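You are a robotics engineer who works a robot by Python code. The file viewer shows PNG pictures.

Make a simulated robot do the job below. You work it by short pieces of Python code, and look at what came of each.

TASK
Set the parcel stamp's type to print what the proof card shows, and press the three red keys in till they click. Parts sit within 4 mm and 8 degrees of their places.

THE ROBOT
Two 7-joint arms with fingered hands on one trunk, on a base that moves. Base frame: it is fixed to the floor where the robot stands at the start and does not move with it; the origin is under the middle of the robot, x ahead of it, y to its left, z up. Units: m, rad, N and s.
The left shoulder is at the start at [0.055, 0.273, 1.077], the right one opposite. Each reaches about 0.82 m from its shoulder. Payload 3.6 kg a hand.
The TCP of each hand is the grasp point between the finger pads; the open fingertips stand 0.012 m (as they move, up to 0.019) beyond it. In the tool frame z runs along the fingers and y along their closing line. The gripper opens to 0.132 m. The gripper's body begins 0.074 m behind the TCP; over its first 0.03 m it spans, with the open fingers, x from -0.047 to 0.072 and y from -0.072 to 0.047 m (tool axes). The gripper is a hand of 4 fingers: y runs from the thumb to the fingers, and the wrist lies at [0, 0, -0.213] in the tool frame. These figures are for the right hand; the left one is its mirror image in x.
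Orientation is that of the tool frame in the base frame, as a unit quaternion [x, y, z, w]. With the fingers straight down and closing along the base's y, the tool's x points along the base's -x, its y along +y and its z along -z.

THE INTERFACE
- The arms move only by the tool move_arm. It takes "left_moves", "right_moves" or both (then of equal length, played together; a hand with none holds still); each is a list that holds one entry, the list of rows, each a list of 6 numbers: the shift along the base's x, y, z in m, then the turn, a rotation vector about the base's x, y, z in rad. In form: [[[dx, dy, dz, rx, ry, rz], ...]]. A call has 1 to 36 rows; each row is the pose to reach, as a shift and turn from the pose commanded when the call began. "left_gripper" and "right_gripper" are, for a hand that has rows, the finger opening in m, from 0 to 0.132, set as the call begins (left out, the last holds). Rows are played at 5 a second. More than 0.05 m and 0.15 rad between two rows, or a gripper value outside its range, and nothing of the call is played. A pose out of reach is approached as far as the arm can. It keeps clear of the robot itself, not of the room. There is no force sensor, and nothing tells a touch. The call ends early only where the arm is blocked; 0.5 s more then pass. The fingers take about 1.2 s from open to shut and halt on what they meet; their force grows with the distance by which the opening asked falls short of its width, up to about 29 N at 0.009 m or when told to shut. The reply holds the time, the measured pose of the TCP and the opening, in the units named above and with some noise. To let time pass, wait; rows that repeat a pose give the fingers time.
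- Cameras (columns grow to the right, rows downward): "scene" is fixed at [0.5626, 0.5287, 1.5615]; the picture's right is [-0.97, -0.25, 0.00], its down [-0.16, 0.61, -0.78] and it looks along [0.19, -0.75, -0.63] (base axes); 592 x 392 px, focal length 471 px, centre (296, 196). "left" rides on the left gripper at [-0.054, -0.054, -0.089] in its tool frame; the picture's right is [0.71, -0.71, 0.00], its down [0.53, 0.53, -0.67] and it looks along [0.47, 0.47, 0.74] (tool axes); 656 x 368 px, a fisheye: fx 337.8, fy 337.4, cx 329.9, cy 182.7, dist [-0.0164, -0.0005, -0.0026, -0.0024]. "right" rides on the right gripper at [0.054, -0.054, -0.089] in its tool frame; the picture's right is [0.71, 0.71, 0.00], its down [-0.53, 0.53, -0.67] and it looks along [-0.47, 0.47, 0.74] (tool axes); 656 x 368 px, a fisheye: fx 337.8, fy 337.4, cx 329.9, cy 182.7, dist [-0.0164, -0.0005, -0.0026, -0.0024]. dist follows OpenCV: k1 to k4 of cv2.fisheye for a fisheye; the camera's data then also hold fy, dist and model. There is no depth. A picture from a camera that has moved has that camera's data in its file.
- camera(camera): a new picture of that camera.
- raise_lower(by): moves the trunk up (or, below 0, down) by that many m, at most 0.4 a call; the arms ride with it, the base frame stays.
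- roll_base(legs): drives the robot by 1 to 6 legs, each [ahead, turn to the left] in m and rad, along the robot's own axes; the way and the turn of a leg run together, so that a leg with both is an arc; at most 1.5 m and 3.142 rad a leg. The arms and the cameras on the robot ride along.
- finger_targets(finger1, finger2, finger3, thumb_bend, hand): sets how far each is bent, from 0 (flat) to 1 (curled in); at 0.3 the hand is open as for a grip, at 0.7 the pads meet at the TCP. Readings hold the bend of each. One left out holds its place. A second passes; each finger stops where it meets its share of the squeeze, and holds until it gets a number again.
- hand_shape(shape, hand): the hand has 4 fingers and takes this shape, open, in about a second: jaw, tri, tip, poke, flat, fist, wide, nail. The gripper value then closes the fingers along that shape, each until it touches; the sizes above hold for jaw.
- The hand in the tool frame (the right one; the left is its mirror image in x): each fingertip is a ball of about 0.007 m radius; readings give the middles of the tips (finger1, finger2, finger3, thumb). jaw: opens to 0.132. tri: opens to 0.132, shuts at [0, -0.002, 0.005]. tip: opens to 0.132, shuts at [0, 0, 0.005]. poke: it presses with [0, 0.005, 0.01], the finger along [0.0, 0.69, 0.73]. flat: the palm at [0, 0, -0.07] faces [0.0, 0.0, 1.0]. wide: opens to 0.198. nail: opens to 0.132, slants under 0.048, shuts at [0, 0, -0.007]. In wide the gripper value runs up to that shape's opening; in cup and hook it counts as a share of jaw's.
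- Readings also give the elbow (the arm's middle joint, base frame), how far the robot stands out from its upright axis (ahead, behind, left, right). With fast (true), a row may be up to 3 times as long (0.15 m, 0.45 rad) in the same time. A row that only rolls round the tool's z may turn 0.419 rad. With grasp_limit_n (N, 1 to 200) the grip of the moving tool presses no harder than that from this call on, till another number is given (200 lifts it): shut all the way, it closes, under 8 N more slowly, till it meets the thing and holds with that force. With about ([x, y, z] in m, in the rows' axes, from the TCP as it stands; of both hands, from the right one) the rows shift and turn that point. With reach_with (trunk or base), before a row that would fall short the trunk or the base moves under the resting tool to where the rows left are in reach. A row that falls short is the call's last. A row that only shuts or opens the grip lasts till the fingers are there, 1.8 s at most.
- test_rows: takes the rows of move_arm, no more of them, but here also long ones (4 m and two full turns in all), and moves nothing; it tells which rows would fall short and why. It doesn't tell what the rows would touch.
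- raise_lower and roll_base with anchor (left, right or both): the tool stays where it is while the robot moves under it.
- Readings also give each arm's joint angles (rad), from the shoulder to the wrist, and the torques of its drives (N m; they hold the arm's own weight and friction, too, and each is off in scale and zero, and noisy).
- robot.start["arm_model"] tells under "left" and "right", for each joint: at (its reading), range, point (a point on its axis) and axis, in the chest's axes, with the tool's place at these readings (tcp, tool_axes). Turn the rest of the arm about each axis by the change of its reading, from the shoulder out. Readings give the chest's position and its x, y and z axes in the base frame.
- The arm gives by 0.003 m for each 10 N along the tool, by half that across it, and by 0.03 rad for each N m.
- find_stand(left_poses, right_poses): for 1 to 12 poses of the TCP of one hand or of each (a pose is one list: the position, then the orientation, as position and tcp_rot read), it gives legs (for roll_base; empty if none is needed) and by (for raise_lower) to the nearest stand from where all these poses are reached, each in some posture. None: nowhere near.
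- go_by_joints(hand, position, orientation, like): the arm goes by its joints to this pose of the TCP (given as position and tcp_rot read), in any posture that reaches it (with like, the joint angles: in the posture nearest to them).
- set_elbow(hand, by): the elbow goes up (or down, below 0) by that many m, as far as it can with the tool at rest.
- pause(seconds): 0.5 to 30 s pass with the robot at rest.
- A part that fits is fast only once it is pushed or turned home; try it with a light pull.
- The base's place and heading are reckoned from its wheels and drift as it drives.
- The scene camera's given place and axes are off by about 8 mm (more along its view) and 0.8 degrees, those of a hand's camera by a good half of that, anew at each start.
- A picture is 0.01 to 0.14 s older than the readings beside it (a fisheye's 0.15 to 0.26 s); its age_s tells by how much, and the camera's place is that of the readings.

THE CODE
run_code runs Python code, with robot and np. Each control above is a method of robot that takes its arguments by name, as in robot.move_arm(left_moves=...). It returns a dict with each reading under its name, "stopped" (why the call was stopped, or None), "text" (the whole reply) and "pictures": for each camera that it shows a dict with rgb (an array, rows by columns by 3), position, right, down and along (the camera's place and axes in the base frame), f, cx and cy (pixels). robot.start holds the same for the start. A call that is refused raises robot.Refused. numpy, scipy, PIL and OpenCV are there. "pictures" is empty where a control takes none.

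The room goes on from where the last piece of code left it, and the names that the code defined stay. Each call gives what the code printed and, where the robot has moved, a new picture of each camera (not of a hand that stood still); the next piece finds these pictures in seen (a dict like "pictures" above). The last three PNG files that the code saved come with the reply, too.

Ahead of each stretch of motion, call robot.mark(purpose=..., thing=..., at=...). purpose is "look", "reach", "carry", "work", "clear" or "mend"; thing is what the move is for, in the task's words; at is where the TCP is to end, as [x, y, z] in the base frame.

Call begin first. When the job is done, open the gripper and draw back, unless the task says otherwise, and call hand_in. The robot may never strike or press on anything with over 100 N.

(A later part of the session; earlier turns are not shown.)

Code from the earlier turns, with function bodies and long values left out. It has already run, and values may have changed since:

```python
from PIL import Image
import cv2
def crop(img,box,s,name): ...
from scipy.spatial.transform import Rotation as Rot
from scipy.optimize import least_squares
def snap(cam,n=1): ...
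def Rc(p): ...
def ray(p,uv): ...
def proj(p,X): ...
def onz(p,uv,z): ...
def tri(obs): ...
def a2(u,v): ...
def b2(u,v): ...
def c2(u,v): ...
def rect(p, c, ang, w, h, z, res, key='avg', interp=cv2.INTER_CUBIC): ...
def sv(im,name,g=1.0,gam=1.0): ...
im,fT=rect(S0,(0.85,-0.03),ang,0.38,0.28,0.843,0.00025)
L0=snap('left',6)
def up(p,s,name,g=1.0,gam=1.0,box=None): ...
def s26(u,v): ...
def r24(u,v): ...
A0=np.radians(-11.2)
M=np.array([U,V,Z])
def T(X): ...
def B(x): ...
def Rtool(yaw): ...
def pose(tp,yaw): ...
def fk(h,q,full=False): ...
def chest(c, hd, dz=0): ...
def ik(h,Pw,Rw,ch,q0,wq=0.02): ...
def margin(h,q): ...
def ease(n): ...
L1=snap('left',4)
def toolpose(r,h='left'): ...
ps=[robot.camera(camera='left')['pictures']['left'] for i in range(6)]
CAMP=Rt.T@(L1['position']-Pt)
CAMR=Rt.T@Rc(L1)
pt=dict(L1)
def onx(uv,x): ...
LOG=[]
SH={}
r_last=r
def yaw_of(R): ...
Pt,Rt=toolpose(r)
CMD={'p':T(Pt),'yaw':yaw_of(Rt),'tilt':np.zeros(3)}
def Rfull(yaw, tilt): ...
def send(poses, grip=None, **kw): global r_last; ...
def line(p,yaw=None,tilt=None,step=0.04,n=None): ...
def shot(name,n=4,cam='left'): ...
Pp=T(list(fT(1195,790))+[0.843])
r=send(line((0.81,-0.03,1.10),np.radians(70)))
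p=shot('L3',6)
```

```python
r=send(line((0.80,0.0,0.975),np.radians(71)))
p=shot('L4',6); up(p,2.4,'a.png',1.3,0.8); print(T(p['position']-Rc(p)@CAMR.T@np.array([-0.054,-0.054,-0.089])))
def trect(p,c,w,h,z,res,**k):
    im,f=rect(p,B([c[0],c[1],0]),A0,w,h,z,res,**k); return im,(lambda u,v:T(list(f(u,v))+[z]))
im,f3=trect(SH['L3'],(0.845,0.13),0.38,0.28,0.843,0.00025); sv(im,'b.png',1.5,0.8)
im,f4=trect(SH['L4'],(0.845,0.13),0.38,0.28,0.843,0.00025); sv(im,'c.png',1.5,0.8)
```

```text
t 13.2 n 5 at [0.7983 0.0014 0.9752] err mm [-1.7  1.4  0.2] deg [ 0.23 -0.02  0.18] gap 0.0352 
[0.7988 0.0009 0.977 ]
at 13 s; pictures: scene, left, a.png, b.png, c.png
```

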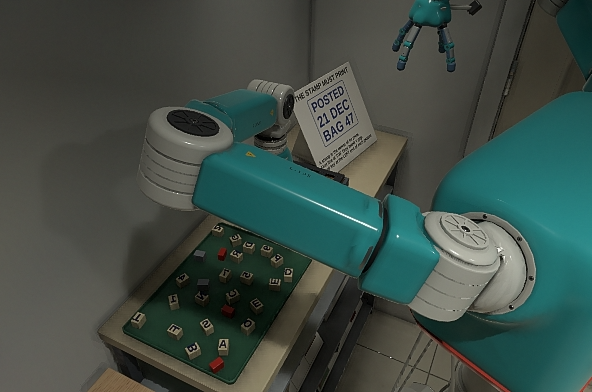

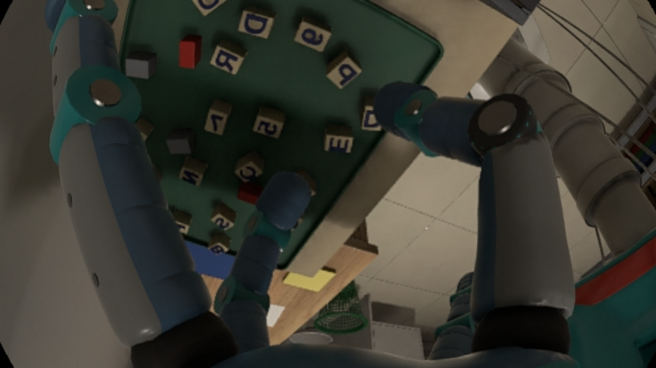

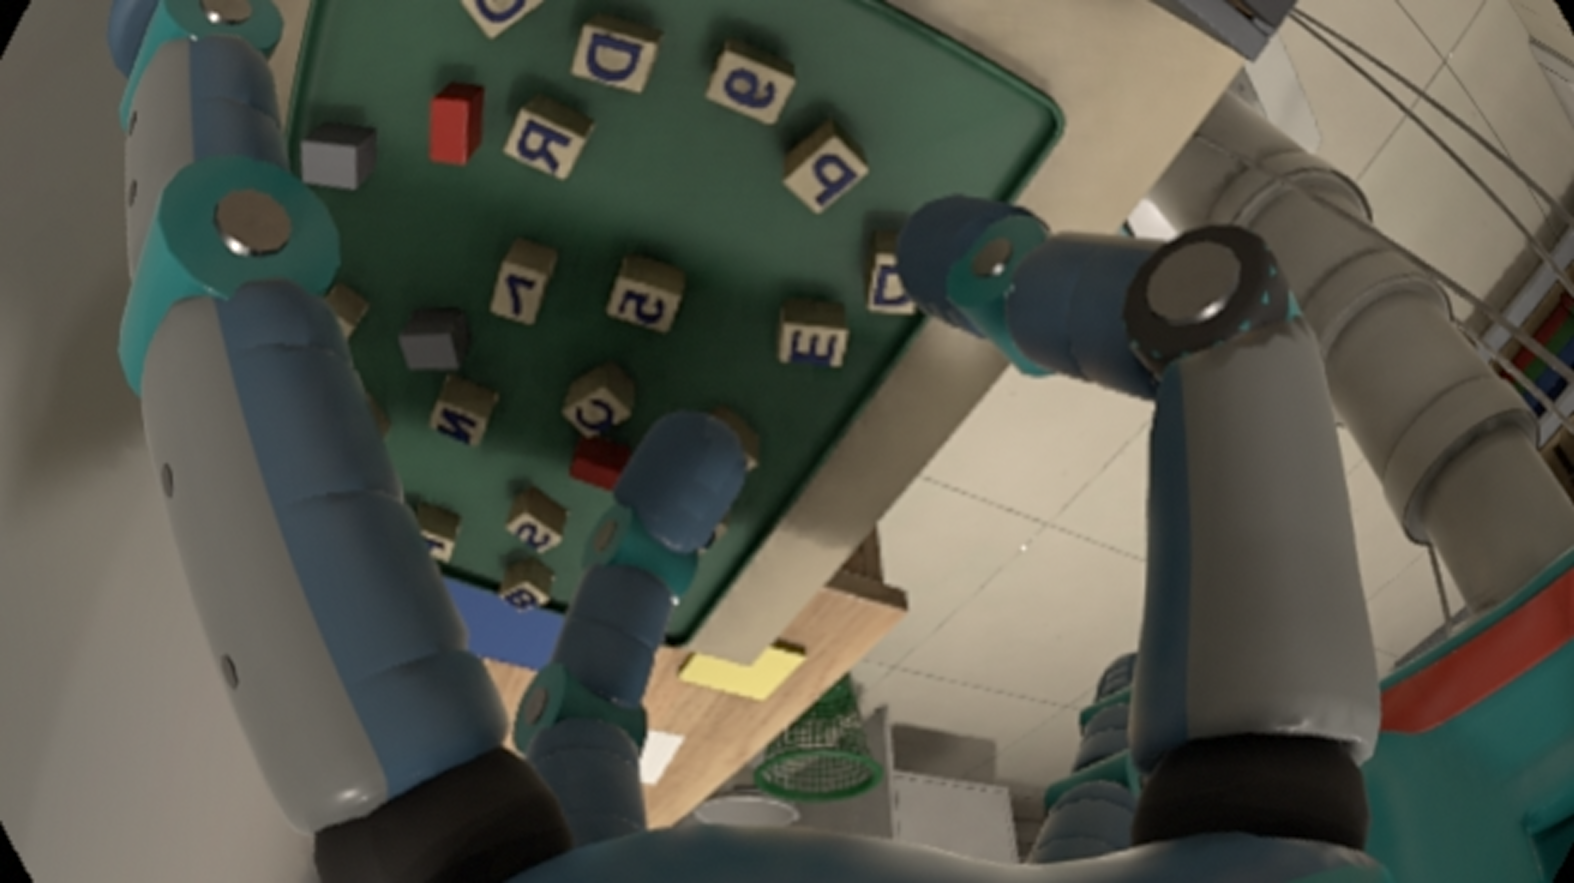

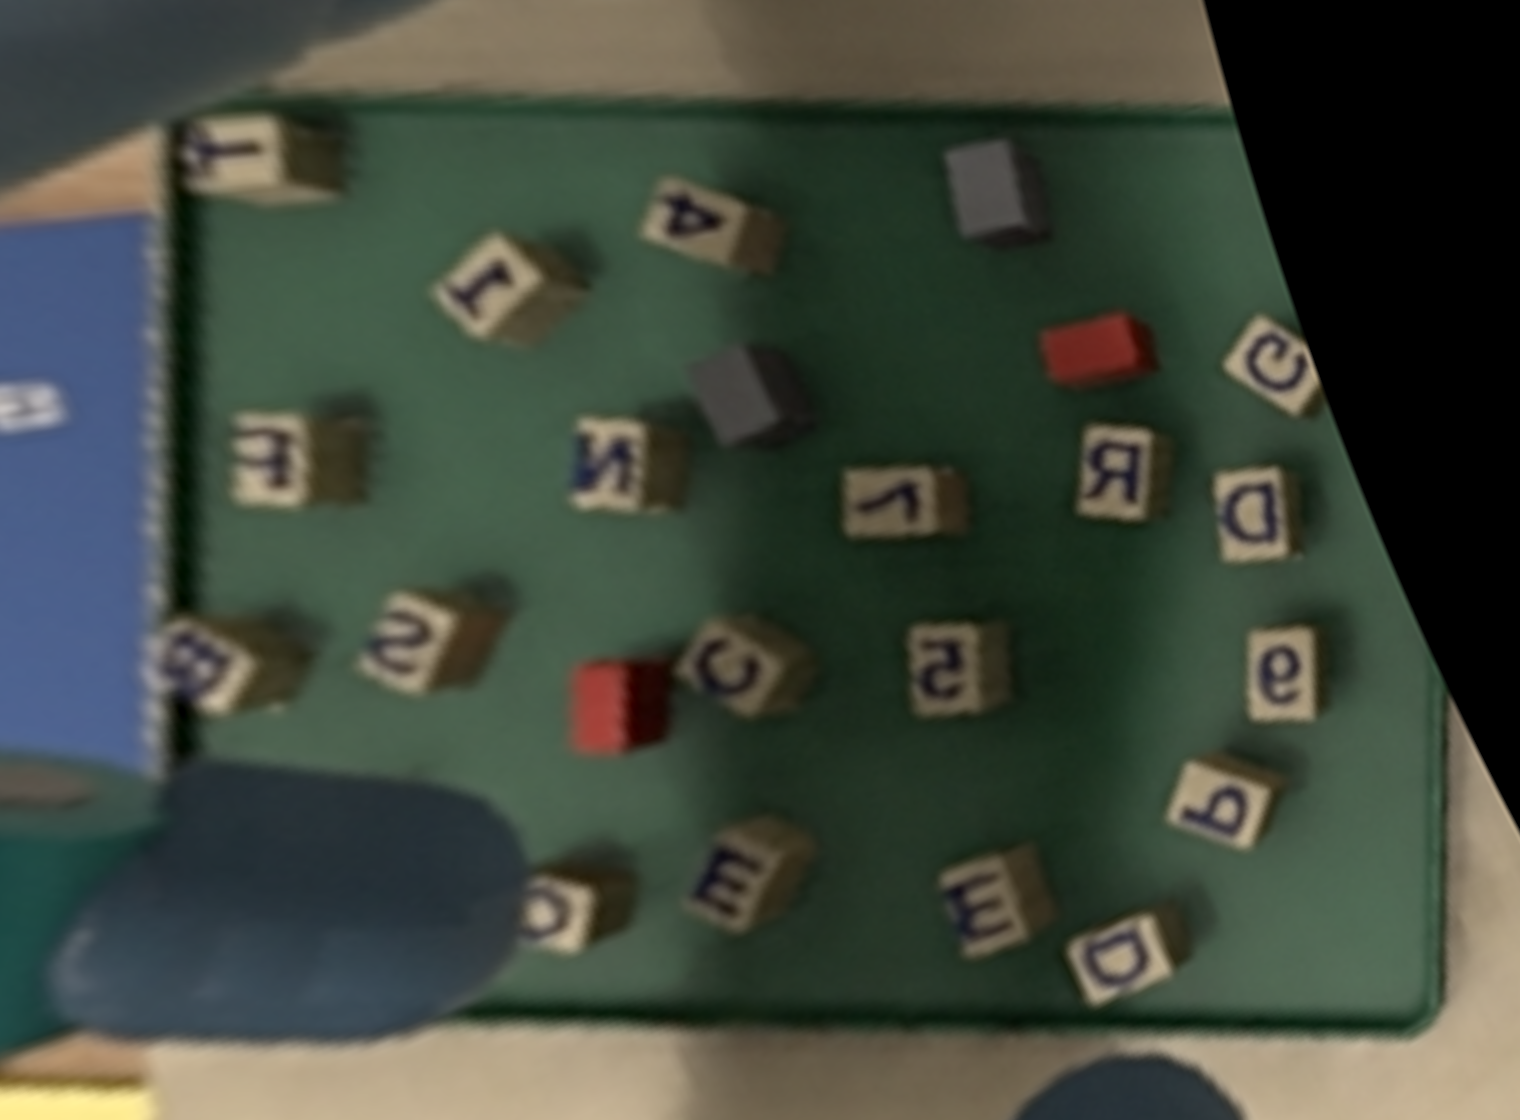

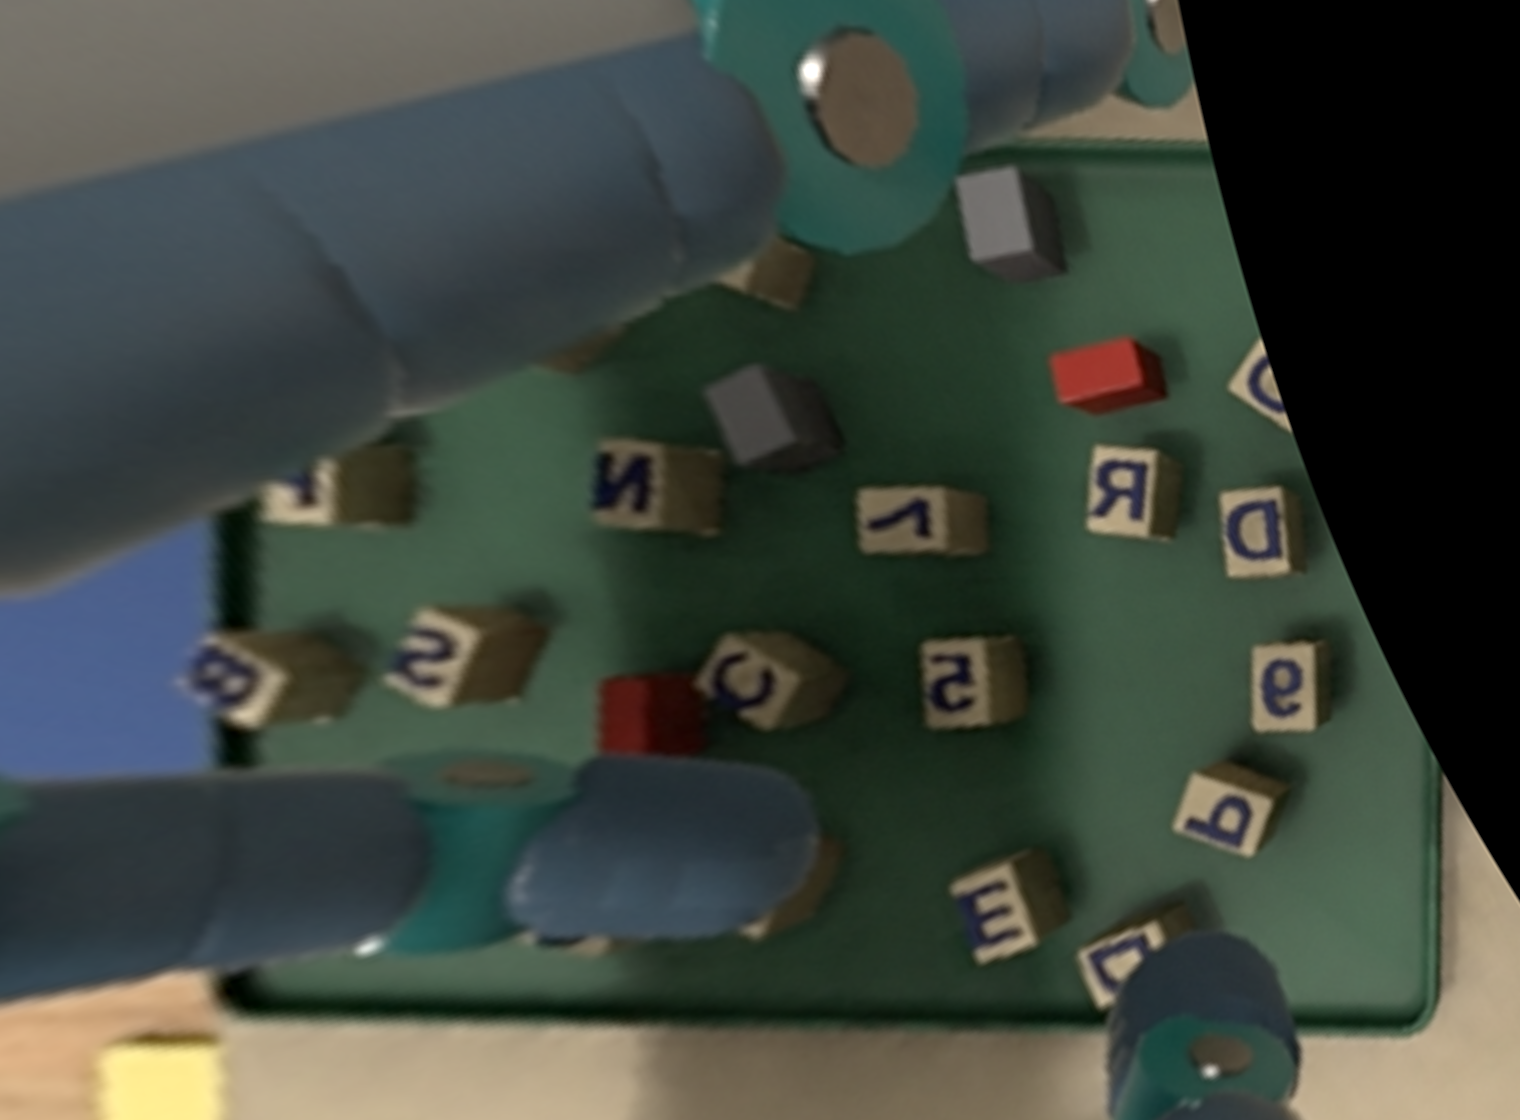

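```python
from scipy.ndimage import map_coordinates, gaussian_filter
pr=snap('right',1); print(SH['R2']['position'],pr['position'],SH['R2']['along'],pr['along'])
print(r['pictures']['left']['position'],SH['L4']['position'],r['pictures']['left']['along'],SH['L4']['along'])
CP0=np.array([-0.054,-0.054,-0.089])
al=np.array([0.4727,0.4727,0.7437]); al/=np.linalg.norm(al); rt_=np.array([1,-1,0])/np.sqrt(2); CR_=np.array([rt_,np.cross(al,rt_),al]).T
print(CR_)
KD=np.array(L0['dist']); FX,FY,CX,CY=L0['f'],L0['fy'],L0['cx'],L0['cy']
def pc(c):
    r=np.hypot(c[...,0],c[...,1]); th=np.arctan2(r,c[...,2]); t2=th*th
    s=th*(1+t2*(KD[0]+t2*(KD[1]+t2*(KD[2]+t2*KD[3]))))/np.maximum(r,1e-12)
    return np.stack([CX+FX*c[...,0]*s,CY+FY*c[...,1]*s],-1)
def rv(w): return cv2.Rodrigues(np.array(w,float))[0]
def tool0(p):
    R=M@Rc(p)@CR_.T; return T(p['position'])-R@CP0,R
HE=np.zeros(6)
def camof(p,he=None,d=None):
    he=HE if he is None else he
    if 't0' not in p: p['t0']=tool0(p)
    P_,R_=p['t0']; d=p.get('d',np.zeros(6)) if d is None else d
    P_=P_+d[:3]; R_=rv(d[3:])@R_
    return P_+R_@(CP0+he[:3]),R_@rv(he[3:])@CR_
def prj(cam,X): return pc((X-cam[0])@cam[1])
def calp(p):
    c=camof(p); q=dict(p); q['position']=B(c[0]); Rb=M.T@c[1]; q['right'],q['down'],q['along']=Rb.T; return q
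def poly(pts):
    m=np.zeros((368,656),np.uint8); cv2.fillPoly(m,[np.round(np.array(pts)/2.4).astype(np.int32)],1); return m
M_fixed=poly([(100,0),(290,0),(295,170),(345,220),(340,300),(415,500),(480,650),(520,720),(600,820),(1130,820),(1130,880),(300,880),(200,690),(110,380)])|poly([(1100,660),(1140,400),(1120,290),(1170,220),(1260,220),(1330,330),(1400,760),(1400,883),(950,883),(1040,740)])
M_open=M_fixed|poly([(610,490),(650,420),(700,405),(745,440),(748,490),(705,570),(680,620),(655,740),(660,830),(520,830),(510,700),(560,620),(580,540)])|poly([(892,250),(905,205),(950,190),(1045,215),(1160,235),(1160,405),(1030,380),(930,325)])
DIM={'L':np.array([0.023,0.017,0.022]),'b':np.array([0.023,0.017,0.018]),'k':np.array([0.023,0.011,0.016])}
ZF=0.807
EDG=[(0,1),(1,2),(2,3),(3,0),(4,5),(5,6),(6,7),(7,4),(0,4),(1,5),(2,6),(3,7)]
FAC={'top':(4,5,6,7),'bot':(0,1,2,3),'s0':(0,1,5,4),'s1':(1,2,6,5),'s2':(2,3,7,6),'s3':(3,0,4,7)}
UC=np.array([[.5,.5,0],[-.5,.5,0],[-.5,-.5,0],[.5,-.5,0],[.5,.5,1],[-.5,.5,1],[-.5,-.5,1],[.5,-.5,1]])
def boxc(x,dim,z0):
    c,s=np.cos(x[2]),np.sin(x[2]); return (UC*dim)@np.array([[c,s,0],[-s,c,0],[0,0,1]])+[x[0],x[1],z0]
def visedges(C,cp):
    cen=C.mean(0); vis=[]
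    for f in FAC.values():
        fc=C[list(f)].mean(0); n=fc-cen; n/=np.linalg.norm(n); d=cp-fc
        if n@d>0: vis.append((f,n@d/np.linalg.norm(d)))
    return [e for e in EDG if any(e[0] in f and e[1] in f for f,_ in vis)]
def prep(p):
    if 'g' not in p: p['g']=np.stack([gaussian_filter(p['avg'][...,k],0.5) for k in range(3)],-1)
    return p['g']
def search(p,cam,A,Bb,ts,rng,mask=None,thr=3.0):
    g=prep(p); X=A+(Bb-A)*ts[:,None]; uv=prj(cam,X); tn=prj(cam,X+(Bb-A)*1e-3)-uv; tn/=np.linalg.norm(tn,axis=1,keepdims=True)+1e-12
    n=np.stack([-tn[:,1],tn[:,0]],1); s=np.arange(-rng-0.75,rng+0.76,0.25)
    Q=uv[:,None]+n[:,None]*s[None,:,None]
    pr=np.stack([map_coordinates(g[...,k],[Q[...,1],Q[...,0]],order=1,mode='nearest') for k in range(3)],-1)
    gr=np.linalg.norm(pr[:,4:]-pr[:,:-4],axis=2); sc=s[2:-2]
    j=np.argmax((gr*np.exp(-0.5*(sc/(rng*0.9))**2))[:,1:-1],1)+1; i=np.arange(len(j))
    for _ in range(4):
        j=np.clip(j+(gr[i,j+1]>gr[i,j]).astype(int)-((gr[i,j-1]>gr[i,j])&(gr[i,j+1]<=gr[i,j])).astype(int),1,len(sc)-2)
    a,b,c=gr[i,j-1],gr[i,j],gr[i,j+1]; ok=(b>=a)&(b>=c)&(b>thr)
    w=np.zeros_like(gr); 
    for ii in i: 
        lo,hi=max(0,j[ii]-4),min(len(sc),j[ii]+5); w[ii,lo:hi]=np.maximum(gr[ii,lo:hi]-0.6*b[ii],0)
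    off=(w*sc).sum(1)/np.maximum(w.sum(1),1e-9)
    q=uv+n*off[:,None]; ok&=(q[:,0]>3)&(q[:,0]<652)&(q[:,1]>2)&(q[:,1]<365)
    if mask is not None:
        qi=np.clip(np.round(uv).astype(int),0,[655,367]); ok&=mask[qi[:,1],qi[:,0]]==0
    return ok,q,n,b
def hullmask(cam,C,dil=1):
    m=np.zeros((368,656),np.uint8); uv=prj(cam,C)
    if np.all(np.abs(uv)<2000): cv2.fillConvexPoly(m,np.round(cv2.convexHull(uv.astype(np.float32))[:,0]*8).astype(np.int32),1,shift=3)
    return cv2.dilate(m,np.ones((2*dil+1,)*2,np.uint8)) if dil else m
# start guesses from the scene view
G0={'T':(220,135,91),'1':(470,270,-40),'4':(678,205,-112),'b1':(963,168,12),'2':(1290,135,-5),'k1':(1062,328,101),'G':(1258,345,53),'R':(1095,450,-3),'Da':(1232,495,3),'7':(868,485,-89),'b2':(715,372,27),'N':(590,445,0),'F':(255,440,0),'B':(183,648,57),'S':(388,622,-33),'k2':(570,690,0),'C':(712,648,55),'5':(922,648,0),'9':(1260,657,0),'P':(1195,790,-110),'Db':(1097,942,115),'Ea':(962,890,20),'Eb':(712,862,-30),'O':(520,895,-100),'A':(303,828,-57),'k3':(155,862,65)}
kind=lambda n:'b' if n[0]=='b' else 'k' if n[0]=='k' else 'L'
SC={n:np.r_[T(list(fT(a,b))+[0])[:2],np.radians(c)] for n,(a,b,c) in G0.items()}
for nm in ('L2','L3','L4'): SH[nm]['mask']=cv2.dilate(M_open,np.ones((3,3),np.uint8))
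im,f2=trect(SH['L2'],(0.845,0.13),0.38,0.28,0.828,0.00025); sv(im,'a.png',1.5,0.8)
im,f3=trect(SH['L3'],(0.845,0.13),0.38,0.28,0.828,0.00025); sv(im,'b.png',1.5,0.8)
im,f4=trect(SH['L4'],(0.845,0.13),0.38,0.28,0.828,0.00025); sv(im,'c.png',1.5,0.8)
```

```text
[ 0.4685 -0.5244  1.2436] [ 0.469  -0.5242  1.2434] [ 0.6551  0.1291 -0.7444] [ 0.6546  0.1291 -0.7449]
Traceback (most recent call last):
  File "code15", line 4, in <module>
    print(r['pictures']['left']['position'],SH['L4']['position'],r['pictures']['left']['along'],SH['L4']['along'])
          ~~~~~~~~~~~~~^^^^^^^^
KeyError: 'left'
at 13 s; pictures: none, as the robot has not moved
```

```python
print(r['pictures'].keys(), seen.keys())
CP0=np.array([-0.054,-0.054,-0.089])
al=np.array([0.4727,0.4727,0.7437]); al/=np.linalg.norm(al); rt_=np.array([1,-1,0])/np.sqrt(2); CR_=np.array([rt_,np.cross(al,rt_),al]).T
print(CR_)
KD=np.array(L0['dist']); FX,FY,CX,CY=L0['f'],L0['fy'],L0['cx'],L0['cy']
def pc(c):
    r=np.hypot(c[...,0],c[...,1]); th=np.arctan2(r,c[...,2]); t2=th*th
    s=th*(1+t2*(KD[0]+t2*(KD[1]+t2*(KD[2]+t2*KD[3]))))/np.maximum(r,1e-12)
    return np.stack([CX+FX*c[...,0]*s,CY+FY*c[...,1]*s],-1)
def rv(w): return cv2.Rodrigues(np.array(w,float))[0]
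def tool0(p):
    R=M@Rc(p)@CR_.T; return T(p['position'])-R@CP0,R
HE=np.zeros(6)
def camof(p,he=None,d=None):
    he=HE if he is None else he
    if 't0' not in p: p['t0']=tool0(p)
    P_,R_=p['t0']; d=p.get('d',np.zeros(6)) if d is None else d
    P_=P_+d[:3]; R_=rv(d[3:])@R_
    return P_+R_@(CP0+he[:3]),R_@rv(he[3:])@CR_
def prj(cam,X): return pc((X-cam[0])@cam[1])
def calp(p):
    c=camof(p); q=dict(p); q['position']=B(c[0]); Rb=M.T@c[1]; q['right'],q['down'],q['along']=Rb.T; return q
def poly(pts):
    m=np.zeros((368,656),np.uint8); cv2.fillPoly(m,[np.round(np.array(pts)/2.4).astype(np.int32)],1); return m
M_fixed=poly([(100,0),(290,0),(295,170),(345,220),(340,300),(415,500),(480,650),(520,720),(600,820),(1130,820),(1130,880),(300,880),(200,690),(110,380)])|poly([(1100,660),(1140,400),(1120,290),(1170,220),(1260,220),(1330,330),(1400,760),(1400,883),(950,883),(1040,740)])
M_open=M_fixed|poly([(610,490),(650,420),(700,405),(745,440),(748,490),(705,570),(680,620),(655,740),(660,830),(520,830),(510,700),(560,620),(580,540)])|poly([(892,250),(905,205),(950,190),(1045,215),(1160,235),(1160,405),(1030,380),(930,325)])
DIM={'L':np.array([0.023,0.017,0.022]),'b':np.array([0.023,0.017,0.018]),'k':np.array([0.023,0.011,0.016])}
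ZF=0.807
EDG=[(0,1),(1,2),(2,3),(3,0),(4,5),(5,6),(6,7),(7,4),(0,4),(1,5),(2,6),(3,7)]
FAC={'top':(4,5,6,7),'bot':(0,1,2,3),'s0':(0,1,5,4),'s1':(1,2,6,5),'s2':(2,3,7,6),'s3':(3,0,4,7)}
UC=np.array([[.5,.5,0],[-.5,.5,0],[-.5,-.5,0],[.5,-.5,0],[.5,.5,1],[-.5,.5,1],[-.5,-.5,1],[.5,-.5,1]])
def boxc(x,dim,z0):
    c,s=np.cos(x[2]),np.sin(x[2]); return (UC*dim)@np.array([[c,s,0],[-s,c,0],[0,0,1]])+[x[0],x[1],z0]
def visedges(C,cp):
    cen=C.mean(0); vis=[]
    for f in FAC.values():
        fc=C[list(f)].mean(0); n=fc-cen; n/=np.linalg.norm(n); d=cp-fc
        if n@d>0: vis.append((f,n@d/np.linalg.norm(d)))
    return [e for e in EDG if any(e[0] in f and e[1] in f for f,_ in vis)]
def prep(p):
    if 'g' not in p: p['g']=np.stack([gaussian_filter(p['avg'][...,k],0.5) for k in range(3)],-1)
    return p['g']
def search(p,cam,A,Bb,ts,rng,mask=None,thr=3.0):
    g=prep(p); X=A+(Bb-A)*ts[:,None]; uv=prj(cam,X); tn=prj(cam,X+(Bb-A)*1e-3)-uv; tn/=np.linalg.norm(tn,axis=1,keepdims=True)+1e-12
    n=np.stack([-tn[:,1],tn[:,0]],1); s=np.arange(-rng-0.75,rng+0.76,0.25)
    Q=uv[:,None]+n[:,None]*s[None,:,None]
    pr=np.stack([map_coordinates(g[...,k],[Q[...,1],Q[...,0]],order=1,mode='nearest') for k in range(3)],-1)
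    gr=np.linalg.norm(pr[:,4:]-pr[:,:-4],axis=2); sc=s[2:-2]
    j=np.argmax((gr*np.exp(-0.5*(sc/(rng*0.9))**2))[:,1:-1],1)+1; i=np.arange(len(j))
    for _ in range(4):
        j=np.clip(j+(gr[i,j+1]>gr[i,j]).astype(int)-((gr[i,j-1]>gr[i,j])&(gr[i,j+1]<=gr[i,j])).astype(int),1,len(sc)-2)
    a,b,c=gr[i,j-1],gr[i,j],gr[i,j+1]; ok=(b>=a)&(b>=c)&(b>thr)
    w=np.maximum(gr-0.6*b[:,None],0)*(np.abs(np.arange(len(sc))[None]-j[:,None])<=4)
    off=(w*sc).sum(1)/np.maximum(w.sum(1),1e-9)
    q=uv+n*off[:,None]; ok&=(q[:,0]>3)&(q[:,0]<652)&(q[:,1]>2)&(q[:,1]<365)
    if mask is not None:
        qi=np.clip(np.round(uv).astype(int),0,[655,367]); ok&=mask[qi[:,1],qi[:,0]]==0
    return ok,q,n,b
def hullmask(cam,C,dil=1):
    m=np.zeros((368,656),np.uint8); uv=prj(cam,C)
    if np.all(np.abs(uv)<2000): cv2.fillConvexPoly(m,np.round(cv2.convexHull(uv.astype(np.float32))[:,0]*8).astype(np.int32),1,shift=3)
    return cv2.dilate(m,np.ones((2*dil+1,)*2,np.uint8)) if dil else m
G0={'T':(220,135,91),'1':(470,270,-40),'4':(678,205,-112),'b1':(963,168,12),'2':(1290,135,-5),'k1':(1062,328,101),'G':(1258,345,53),'R':(1095,450,-3),'Da':(1232,495,3),'7':(868,485,-89),'b2':(715,372,27),'N':(590,445,0),'F':(255,440,0),'B':(183,648,57),'S':(388,622,-33),'k2':(570,690,0),'C':(712,648,55),'5':(922,648,0),'9':(1260,657,0),'P':(1195,790,-110),'Db':(1097,942,115),'Ea':(962,890,20),'Eb':(712,862,-30),'O':(520,895,-100),'A':(303,828,-57),'k3':(155,862,65)}
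kind=lambda n:'b' if n[0]=='b' else 'k' if n[0]=='k' else 'L'
SC={n:np.r_[T(list(fT(a,b))+[0])[:2],np.radians(c)] for n,(a,b,c) in G0.items()}
for nm in ('L2','L3','L4'): SH[nm]['mask']=cv2.dilate(M_open,np.ones((3,3),np.uint8))
im,f2=trect(SH['L2'],(0.845,0.13),0.38,0.28,0.828,0.00025); sv(im,'a.png',1.5,0.8)
im,f3=trect(SH['L3'],(0.845,0.13),0.38,0.28,0.828,0.00025); sv(im,'b.png',1.5,0.8)
im,f4=trect(SH['L4'],(0.845,0.13),0.38,0.28,0.828,0.00025); sv(im,'c.png',1.5,0.8)
```

```text
dict_keys([]) dict_keys(['scene', 'right', 'left'])
[[ 0.7071  0.5259  0.4727]
 [-0.7071  0.5259  0.4727]
 [ 0.     -0.6685  0.7437]]
at 13 s; pictures: a.png, b.png, c.png
```

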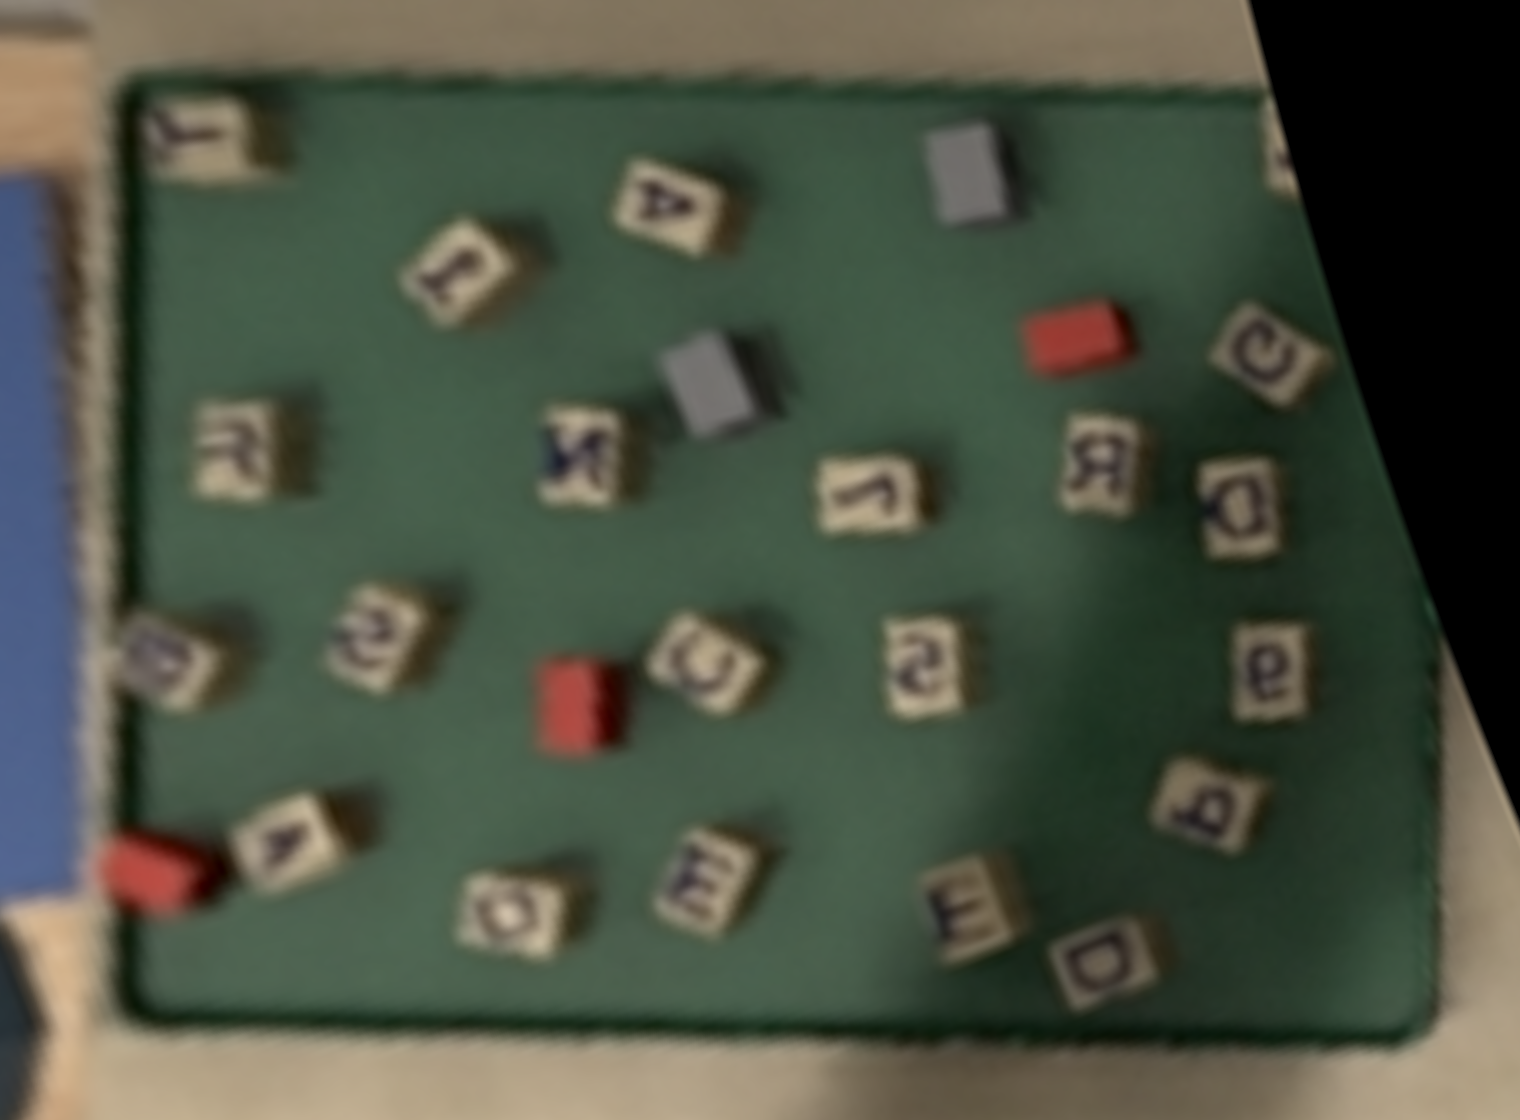

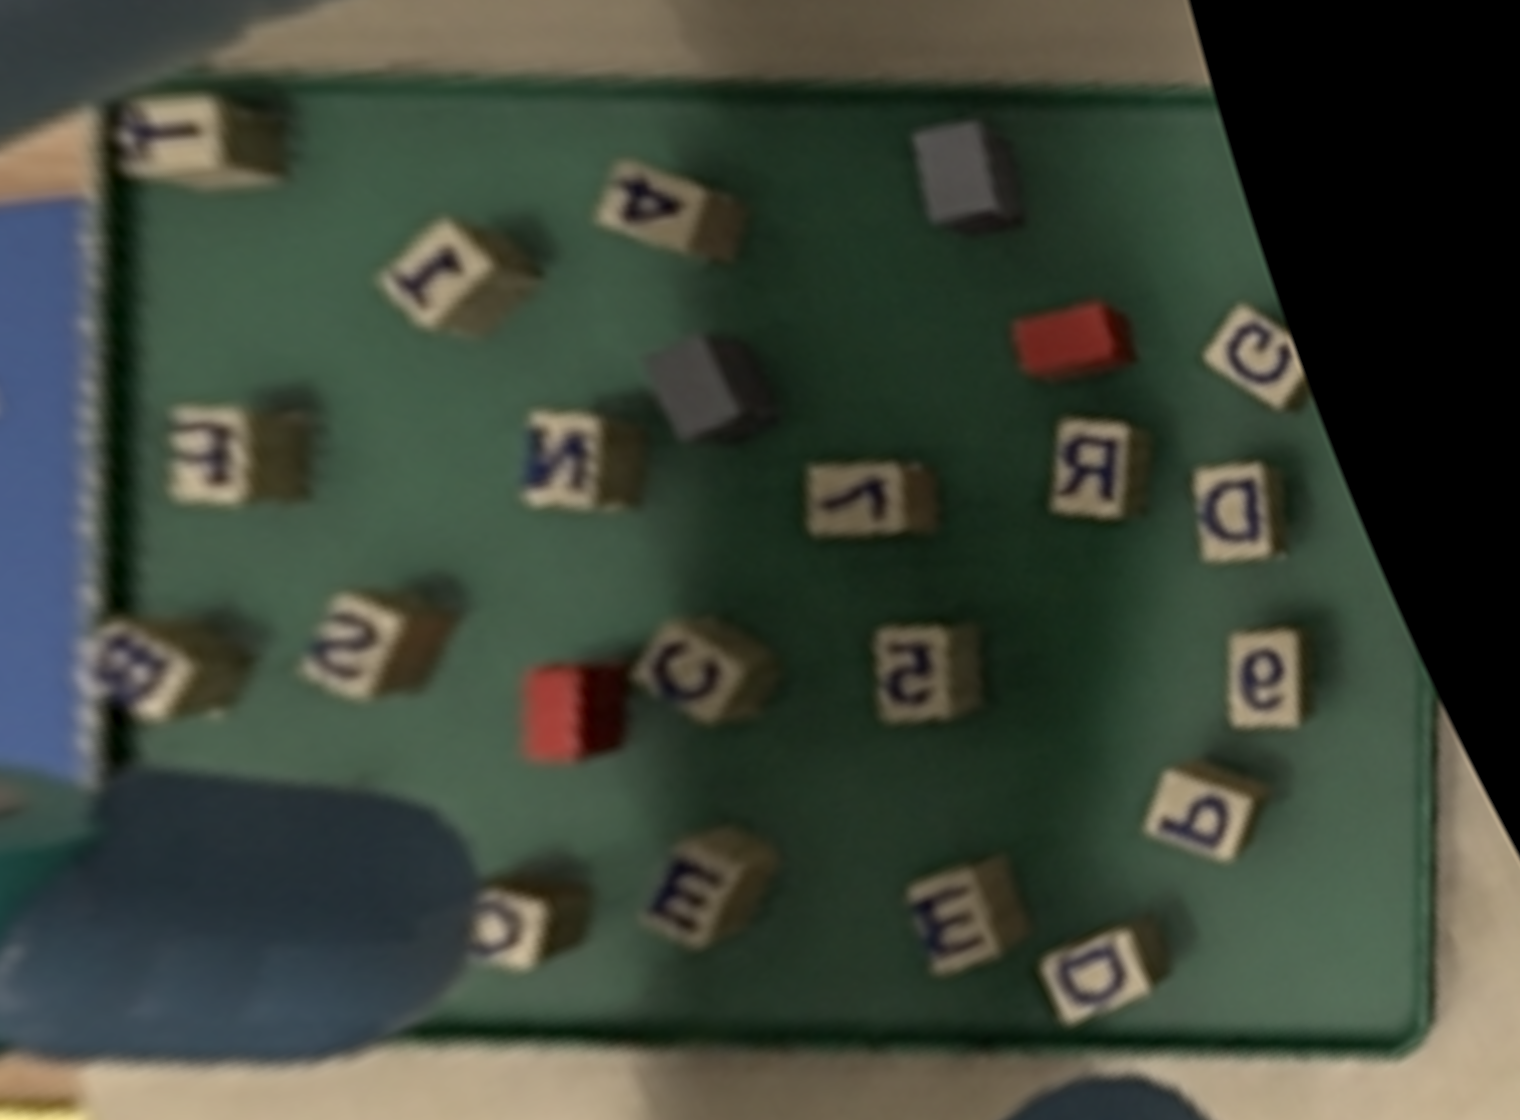

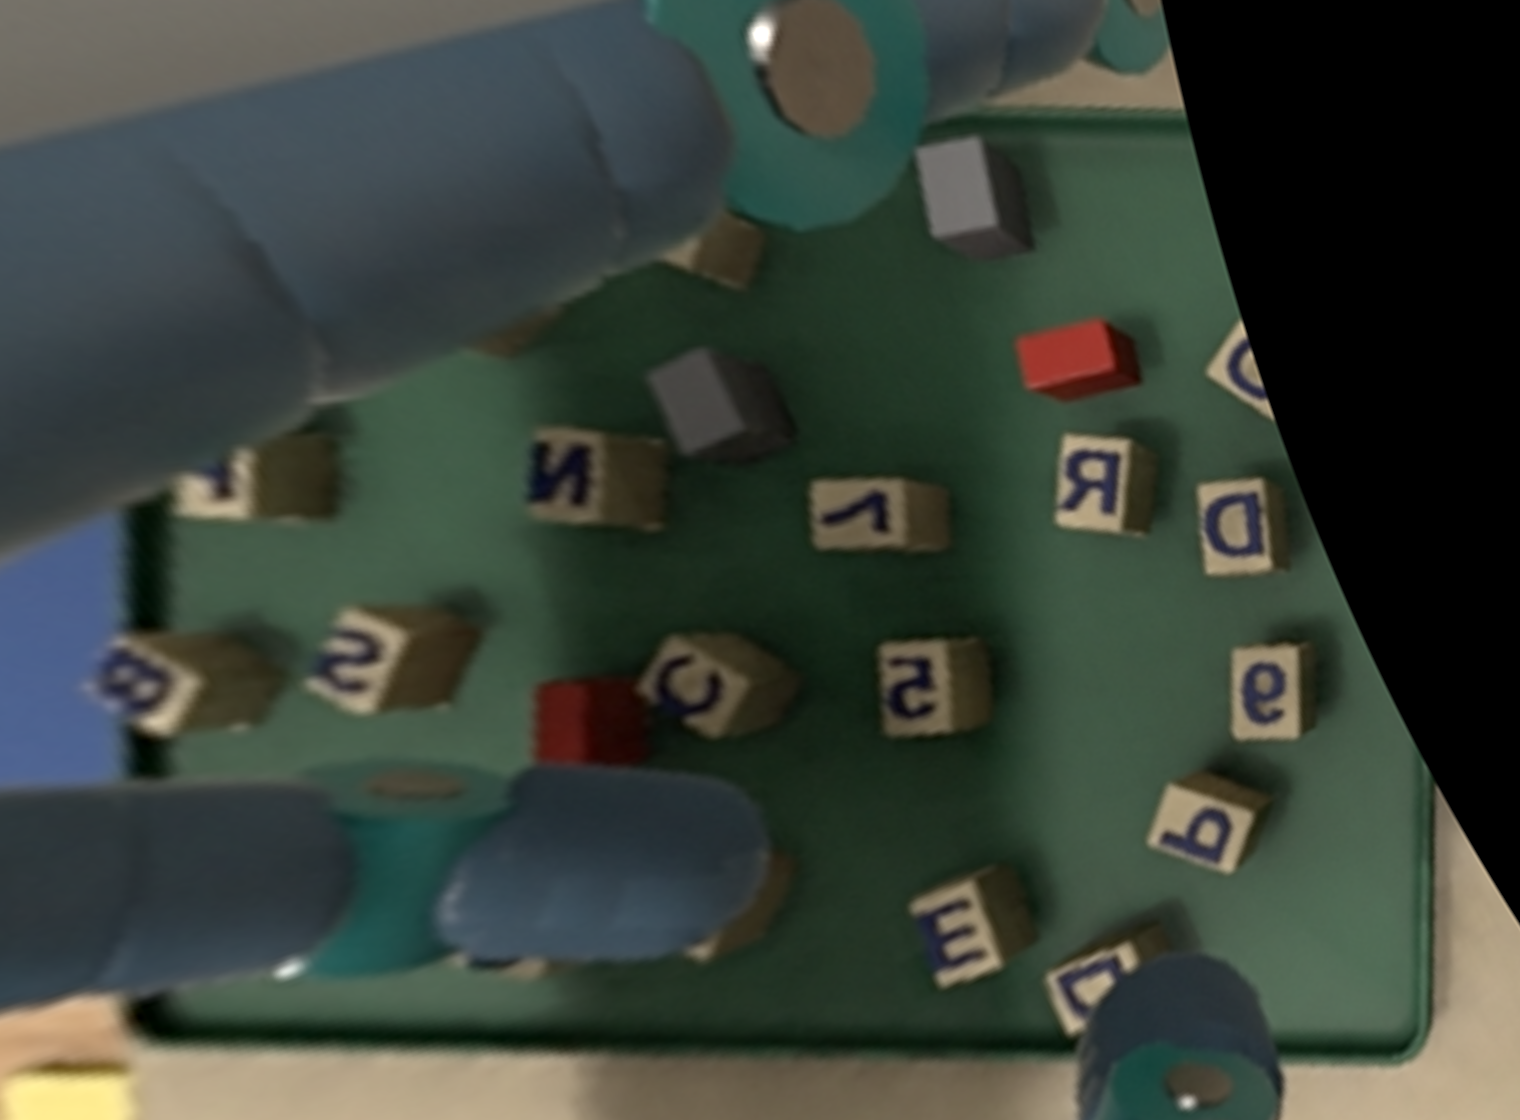

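```python
H2={'1':(457,272),'4':(668,207),'b1':(965,174),'k1':(1072,338),'R':(1098,466),'Da':(1240,508),'7':(866,495),'b2':(707,385),'N':(578,455),'F':(232,450),'S':(377,637),'k2':(563,706),'C':(702,665),'5':(921,667),'9':(1269,672),'P':(1205,806),'Db':(1101,966),'Ea':(962,912),'Eb':(704,885),'O':(508,914),'A':(282,845),'k3':(147,873),'B':(165,663),'T':(198,138),'G':(1267,355)}
H3={'1':(435,273),'4':(652,207),'b1':(953,174),'k1':(1062,341),'R':(1090,468),'Da':(1232,511),'7':(855,499),'b2':(690,388),'N':(561,459),'F':(208,455),'S':(355,643),'k2':(550,713),'C':(689,672),'5':(910,673),'9':(1264,678),'P':(1199,815),'Db':(1093,978),'Ea':(952,922),'Eb':(688,896),'B':(142,670),'T':(172,136),'G':(1260,359)}
H4={'b1':(957,188),'k1':(1063,356),'R':(1094,483),'Da':(1235,527),'7':(858,513),'b2':(691,402),'N':(566,474),'S':(362,658),'C':(692,685),'5':(914,688),'9':(1266,691),'P':(1201,828),'Ea':(955,935),'B':(148,684)}
ob=[(nm,n,proj(SH[nm],B(f3(*uv)))[0]) for nm,H in (('L2',H2),('L3',H3),('L4',H4)) for n,uv in H.items()]
names=list(H2); ims=['L2','L3','L4']
def res0(x):
    he=x[:6]; zs=dict(zip('Lbk',x[6:9])); d=x[9:27].reshape(3,6); xy=x[27:].reshape(-1,2)
    cams={nm:camof(SH[nm],he,d[i]) for i,nm in enumerate(ims)}
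    r_=[(prj(cams[nm],np.r_[xy[names.index(n)],zs[kind(n)]])-uv)/0.4 for nm,n,uv in ob]
    return np.r_[np.ravel(r_),he[:3]/0.003,he[3:]/0.006,(d/np.r_[[0.0006]*3,[0.001]*3]).ravel()]
x0=np.r_[np.zeros(6),[0.83]*3,np.zeros(18),np.ravel([f2(*H2[n])[:2] for n in names])]
s=least_squares(res0,x0,x_scale=1e-3); x=s.x
print('he',x[:3]*1e3,np.degrees(x[3:6]),'z',x[6:9],'rms',np.sqrt(np.mean(s.fun[:2*len(ob)]**2))*0.4); print(x[9:27].reshape(3,6)*1e3)
HE=x[:6].copy()
for i,nm in enumerate(ims): SH[nm]['d']=x[9+6*i:15+6*i].copy()
OBJ={n:np.r_[x[27+2*i:29+2*i],SC[n][2]] for i,n in enumerate(names)}
Aaf=np.linalg.lstsq(np.array([np.r_[SC[n][:2],1] for n in names]),np.array([OBJ[n][:2] for n in names]),rcond=None)[0]; print(Aaf)
OBJ['2']=np.r_[np.r_[SC['2'][:2],1]@Aaf,SC['2'][2]]
ZF=x[6]-0.021; DIM={'L':np.array([0.024,0.018,0.021]),'b':np.array([0.024,0.018,0.021+x[7]-x[6]]),'k':np.array([0.024,0.012,0.021+x[8]-x[6]])}
def draw(p,boxes,box,s,name,pts=None,lines=None,g=1.4):
    im=cv2.resize(p['avg'][box[1]:box[3],box[0]:box[2]],None,fx=s,fy=s,interpolation=cv2.INTER_CUBIC)
    im=np.clip(255*(np.clip(im*g,0,255)/255)**0.8,0,255).astype(np.uint8).copy(); cam=camof(p)
    tp=lambda uv:np.round(((uv-box[:2]+.5)*s-.5)*8).astype(np.int32)
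    L=[(C[a],C[b]) for C in boxes for a,b in visedges(C,cam[0])]+list(lines or [])
    for A_,B_ in L:
        uv=prj(cam,np.array(A_)+(np.array(B_)-A_)*np.linspace(0,1,9)[:,None])
        if np.all(np.abs(uv)<1500): cv2.polylines(im,[tp(uv)],False,(0,255,255),1,cv2.LINE_AA,3)
    if pts is not None:
        for q in pts: cv2.circle(im,tuple(int(t) for t in tp(q)),10,(255,0,255),-1,cv2.LINE_AA,3)
    if name: Image.fromarray(im).save(name)
    return im
bx=lambda n:boxc(OBJ[n],DIM[kind(n)],ZF)
draw(SH['L4'],[bx(n) for n in OBJ],(110,0,410,270),5,'a.png');draw(SH['L3'],[bx(n) for n in OBJ],(140,0,400,220),6,'b.png');
```

```text
he [ 0.0549 -0.4787 -0.0119] [ 0.2087  0.6263 -0.192 ] z [0.8333 0.8342 0.8328] rms 0.13160639072500807
[[-0.0392  0.1196  0.5827  0.7608 -0.0928  0.1818]
 [-0.8746 -0.061  -1.3578 -1.0354  0.8664  0.1152]
 [ 0.9138 -0.0586  0.775   0.2929 -0.4891 -0.2094]]
[[ 1.0147 -0.0026]
 [ 0.0041  1.0218]
 [-0.0185 -0.0069]]
at 13 s; pictures: a.png, b.png
```

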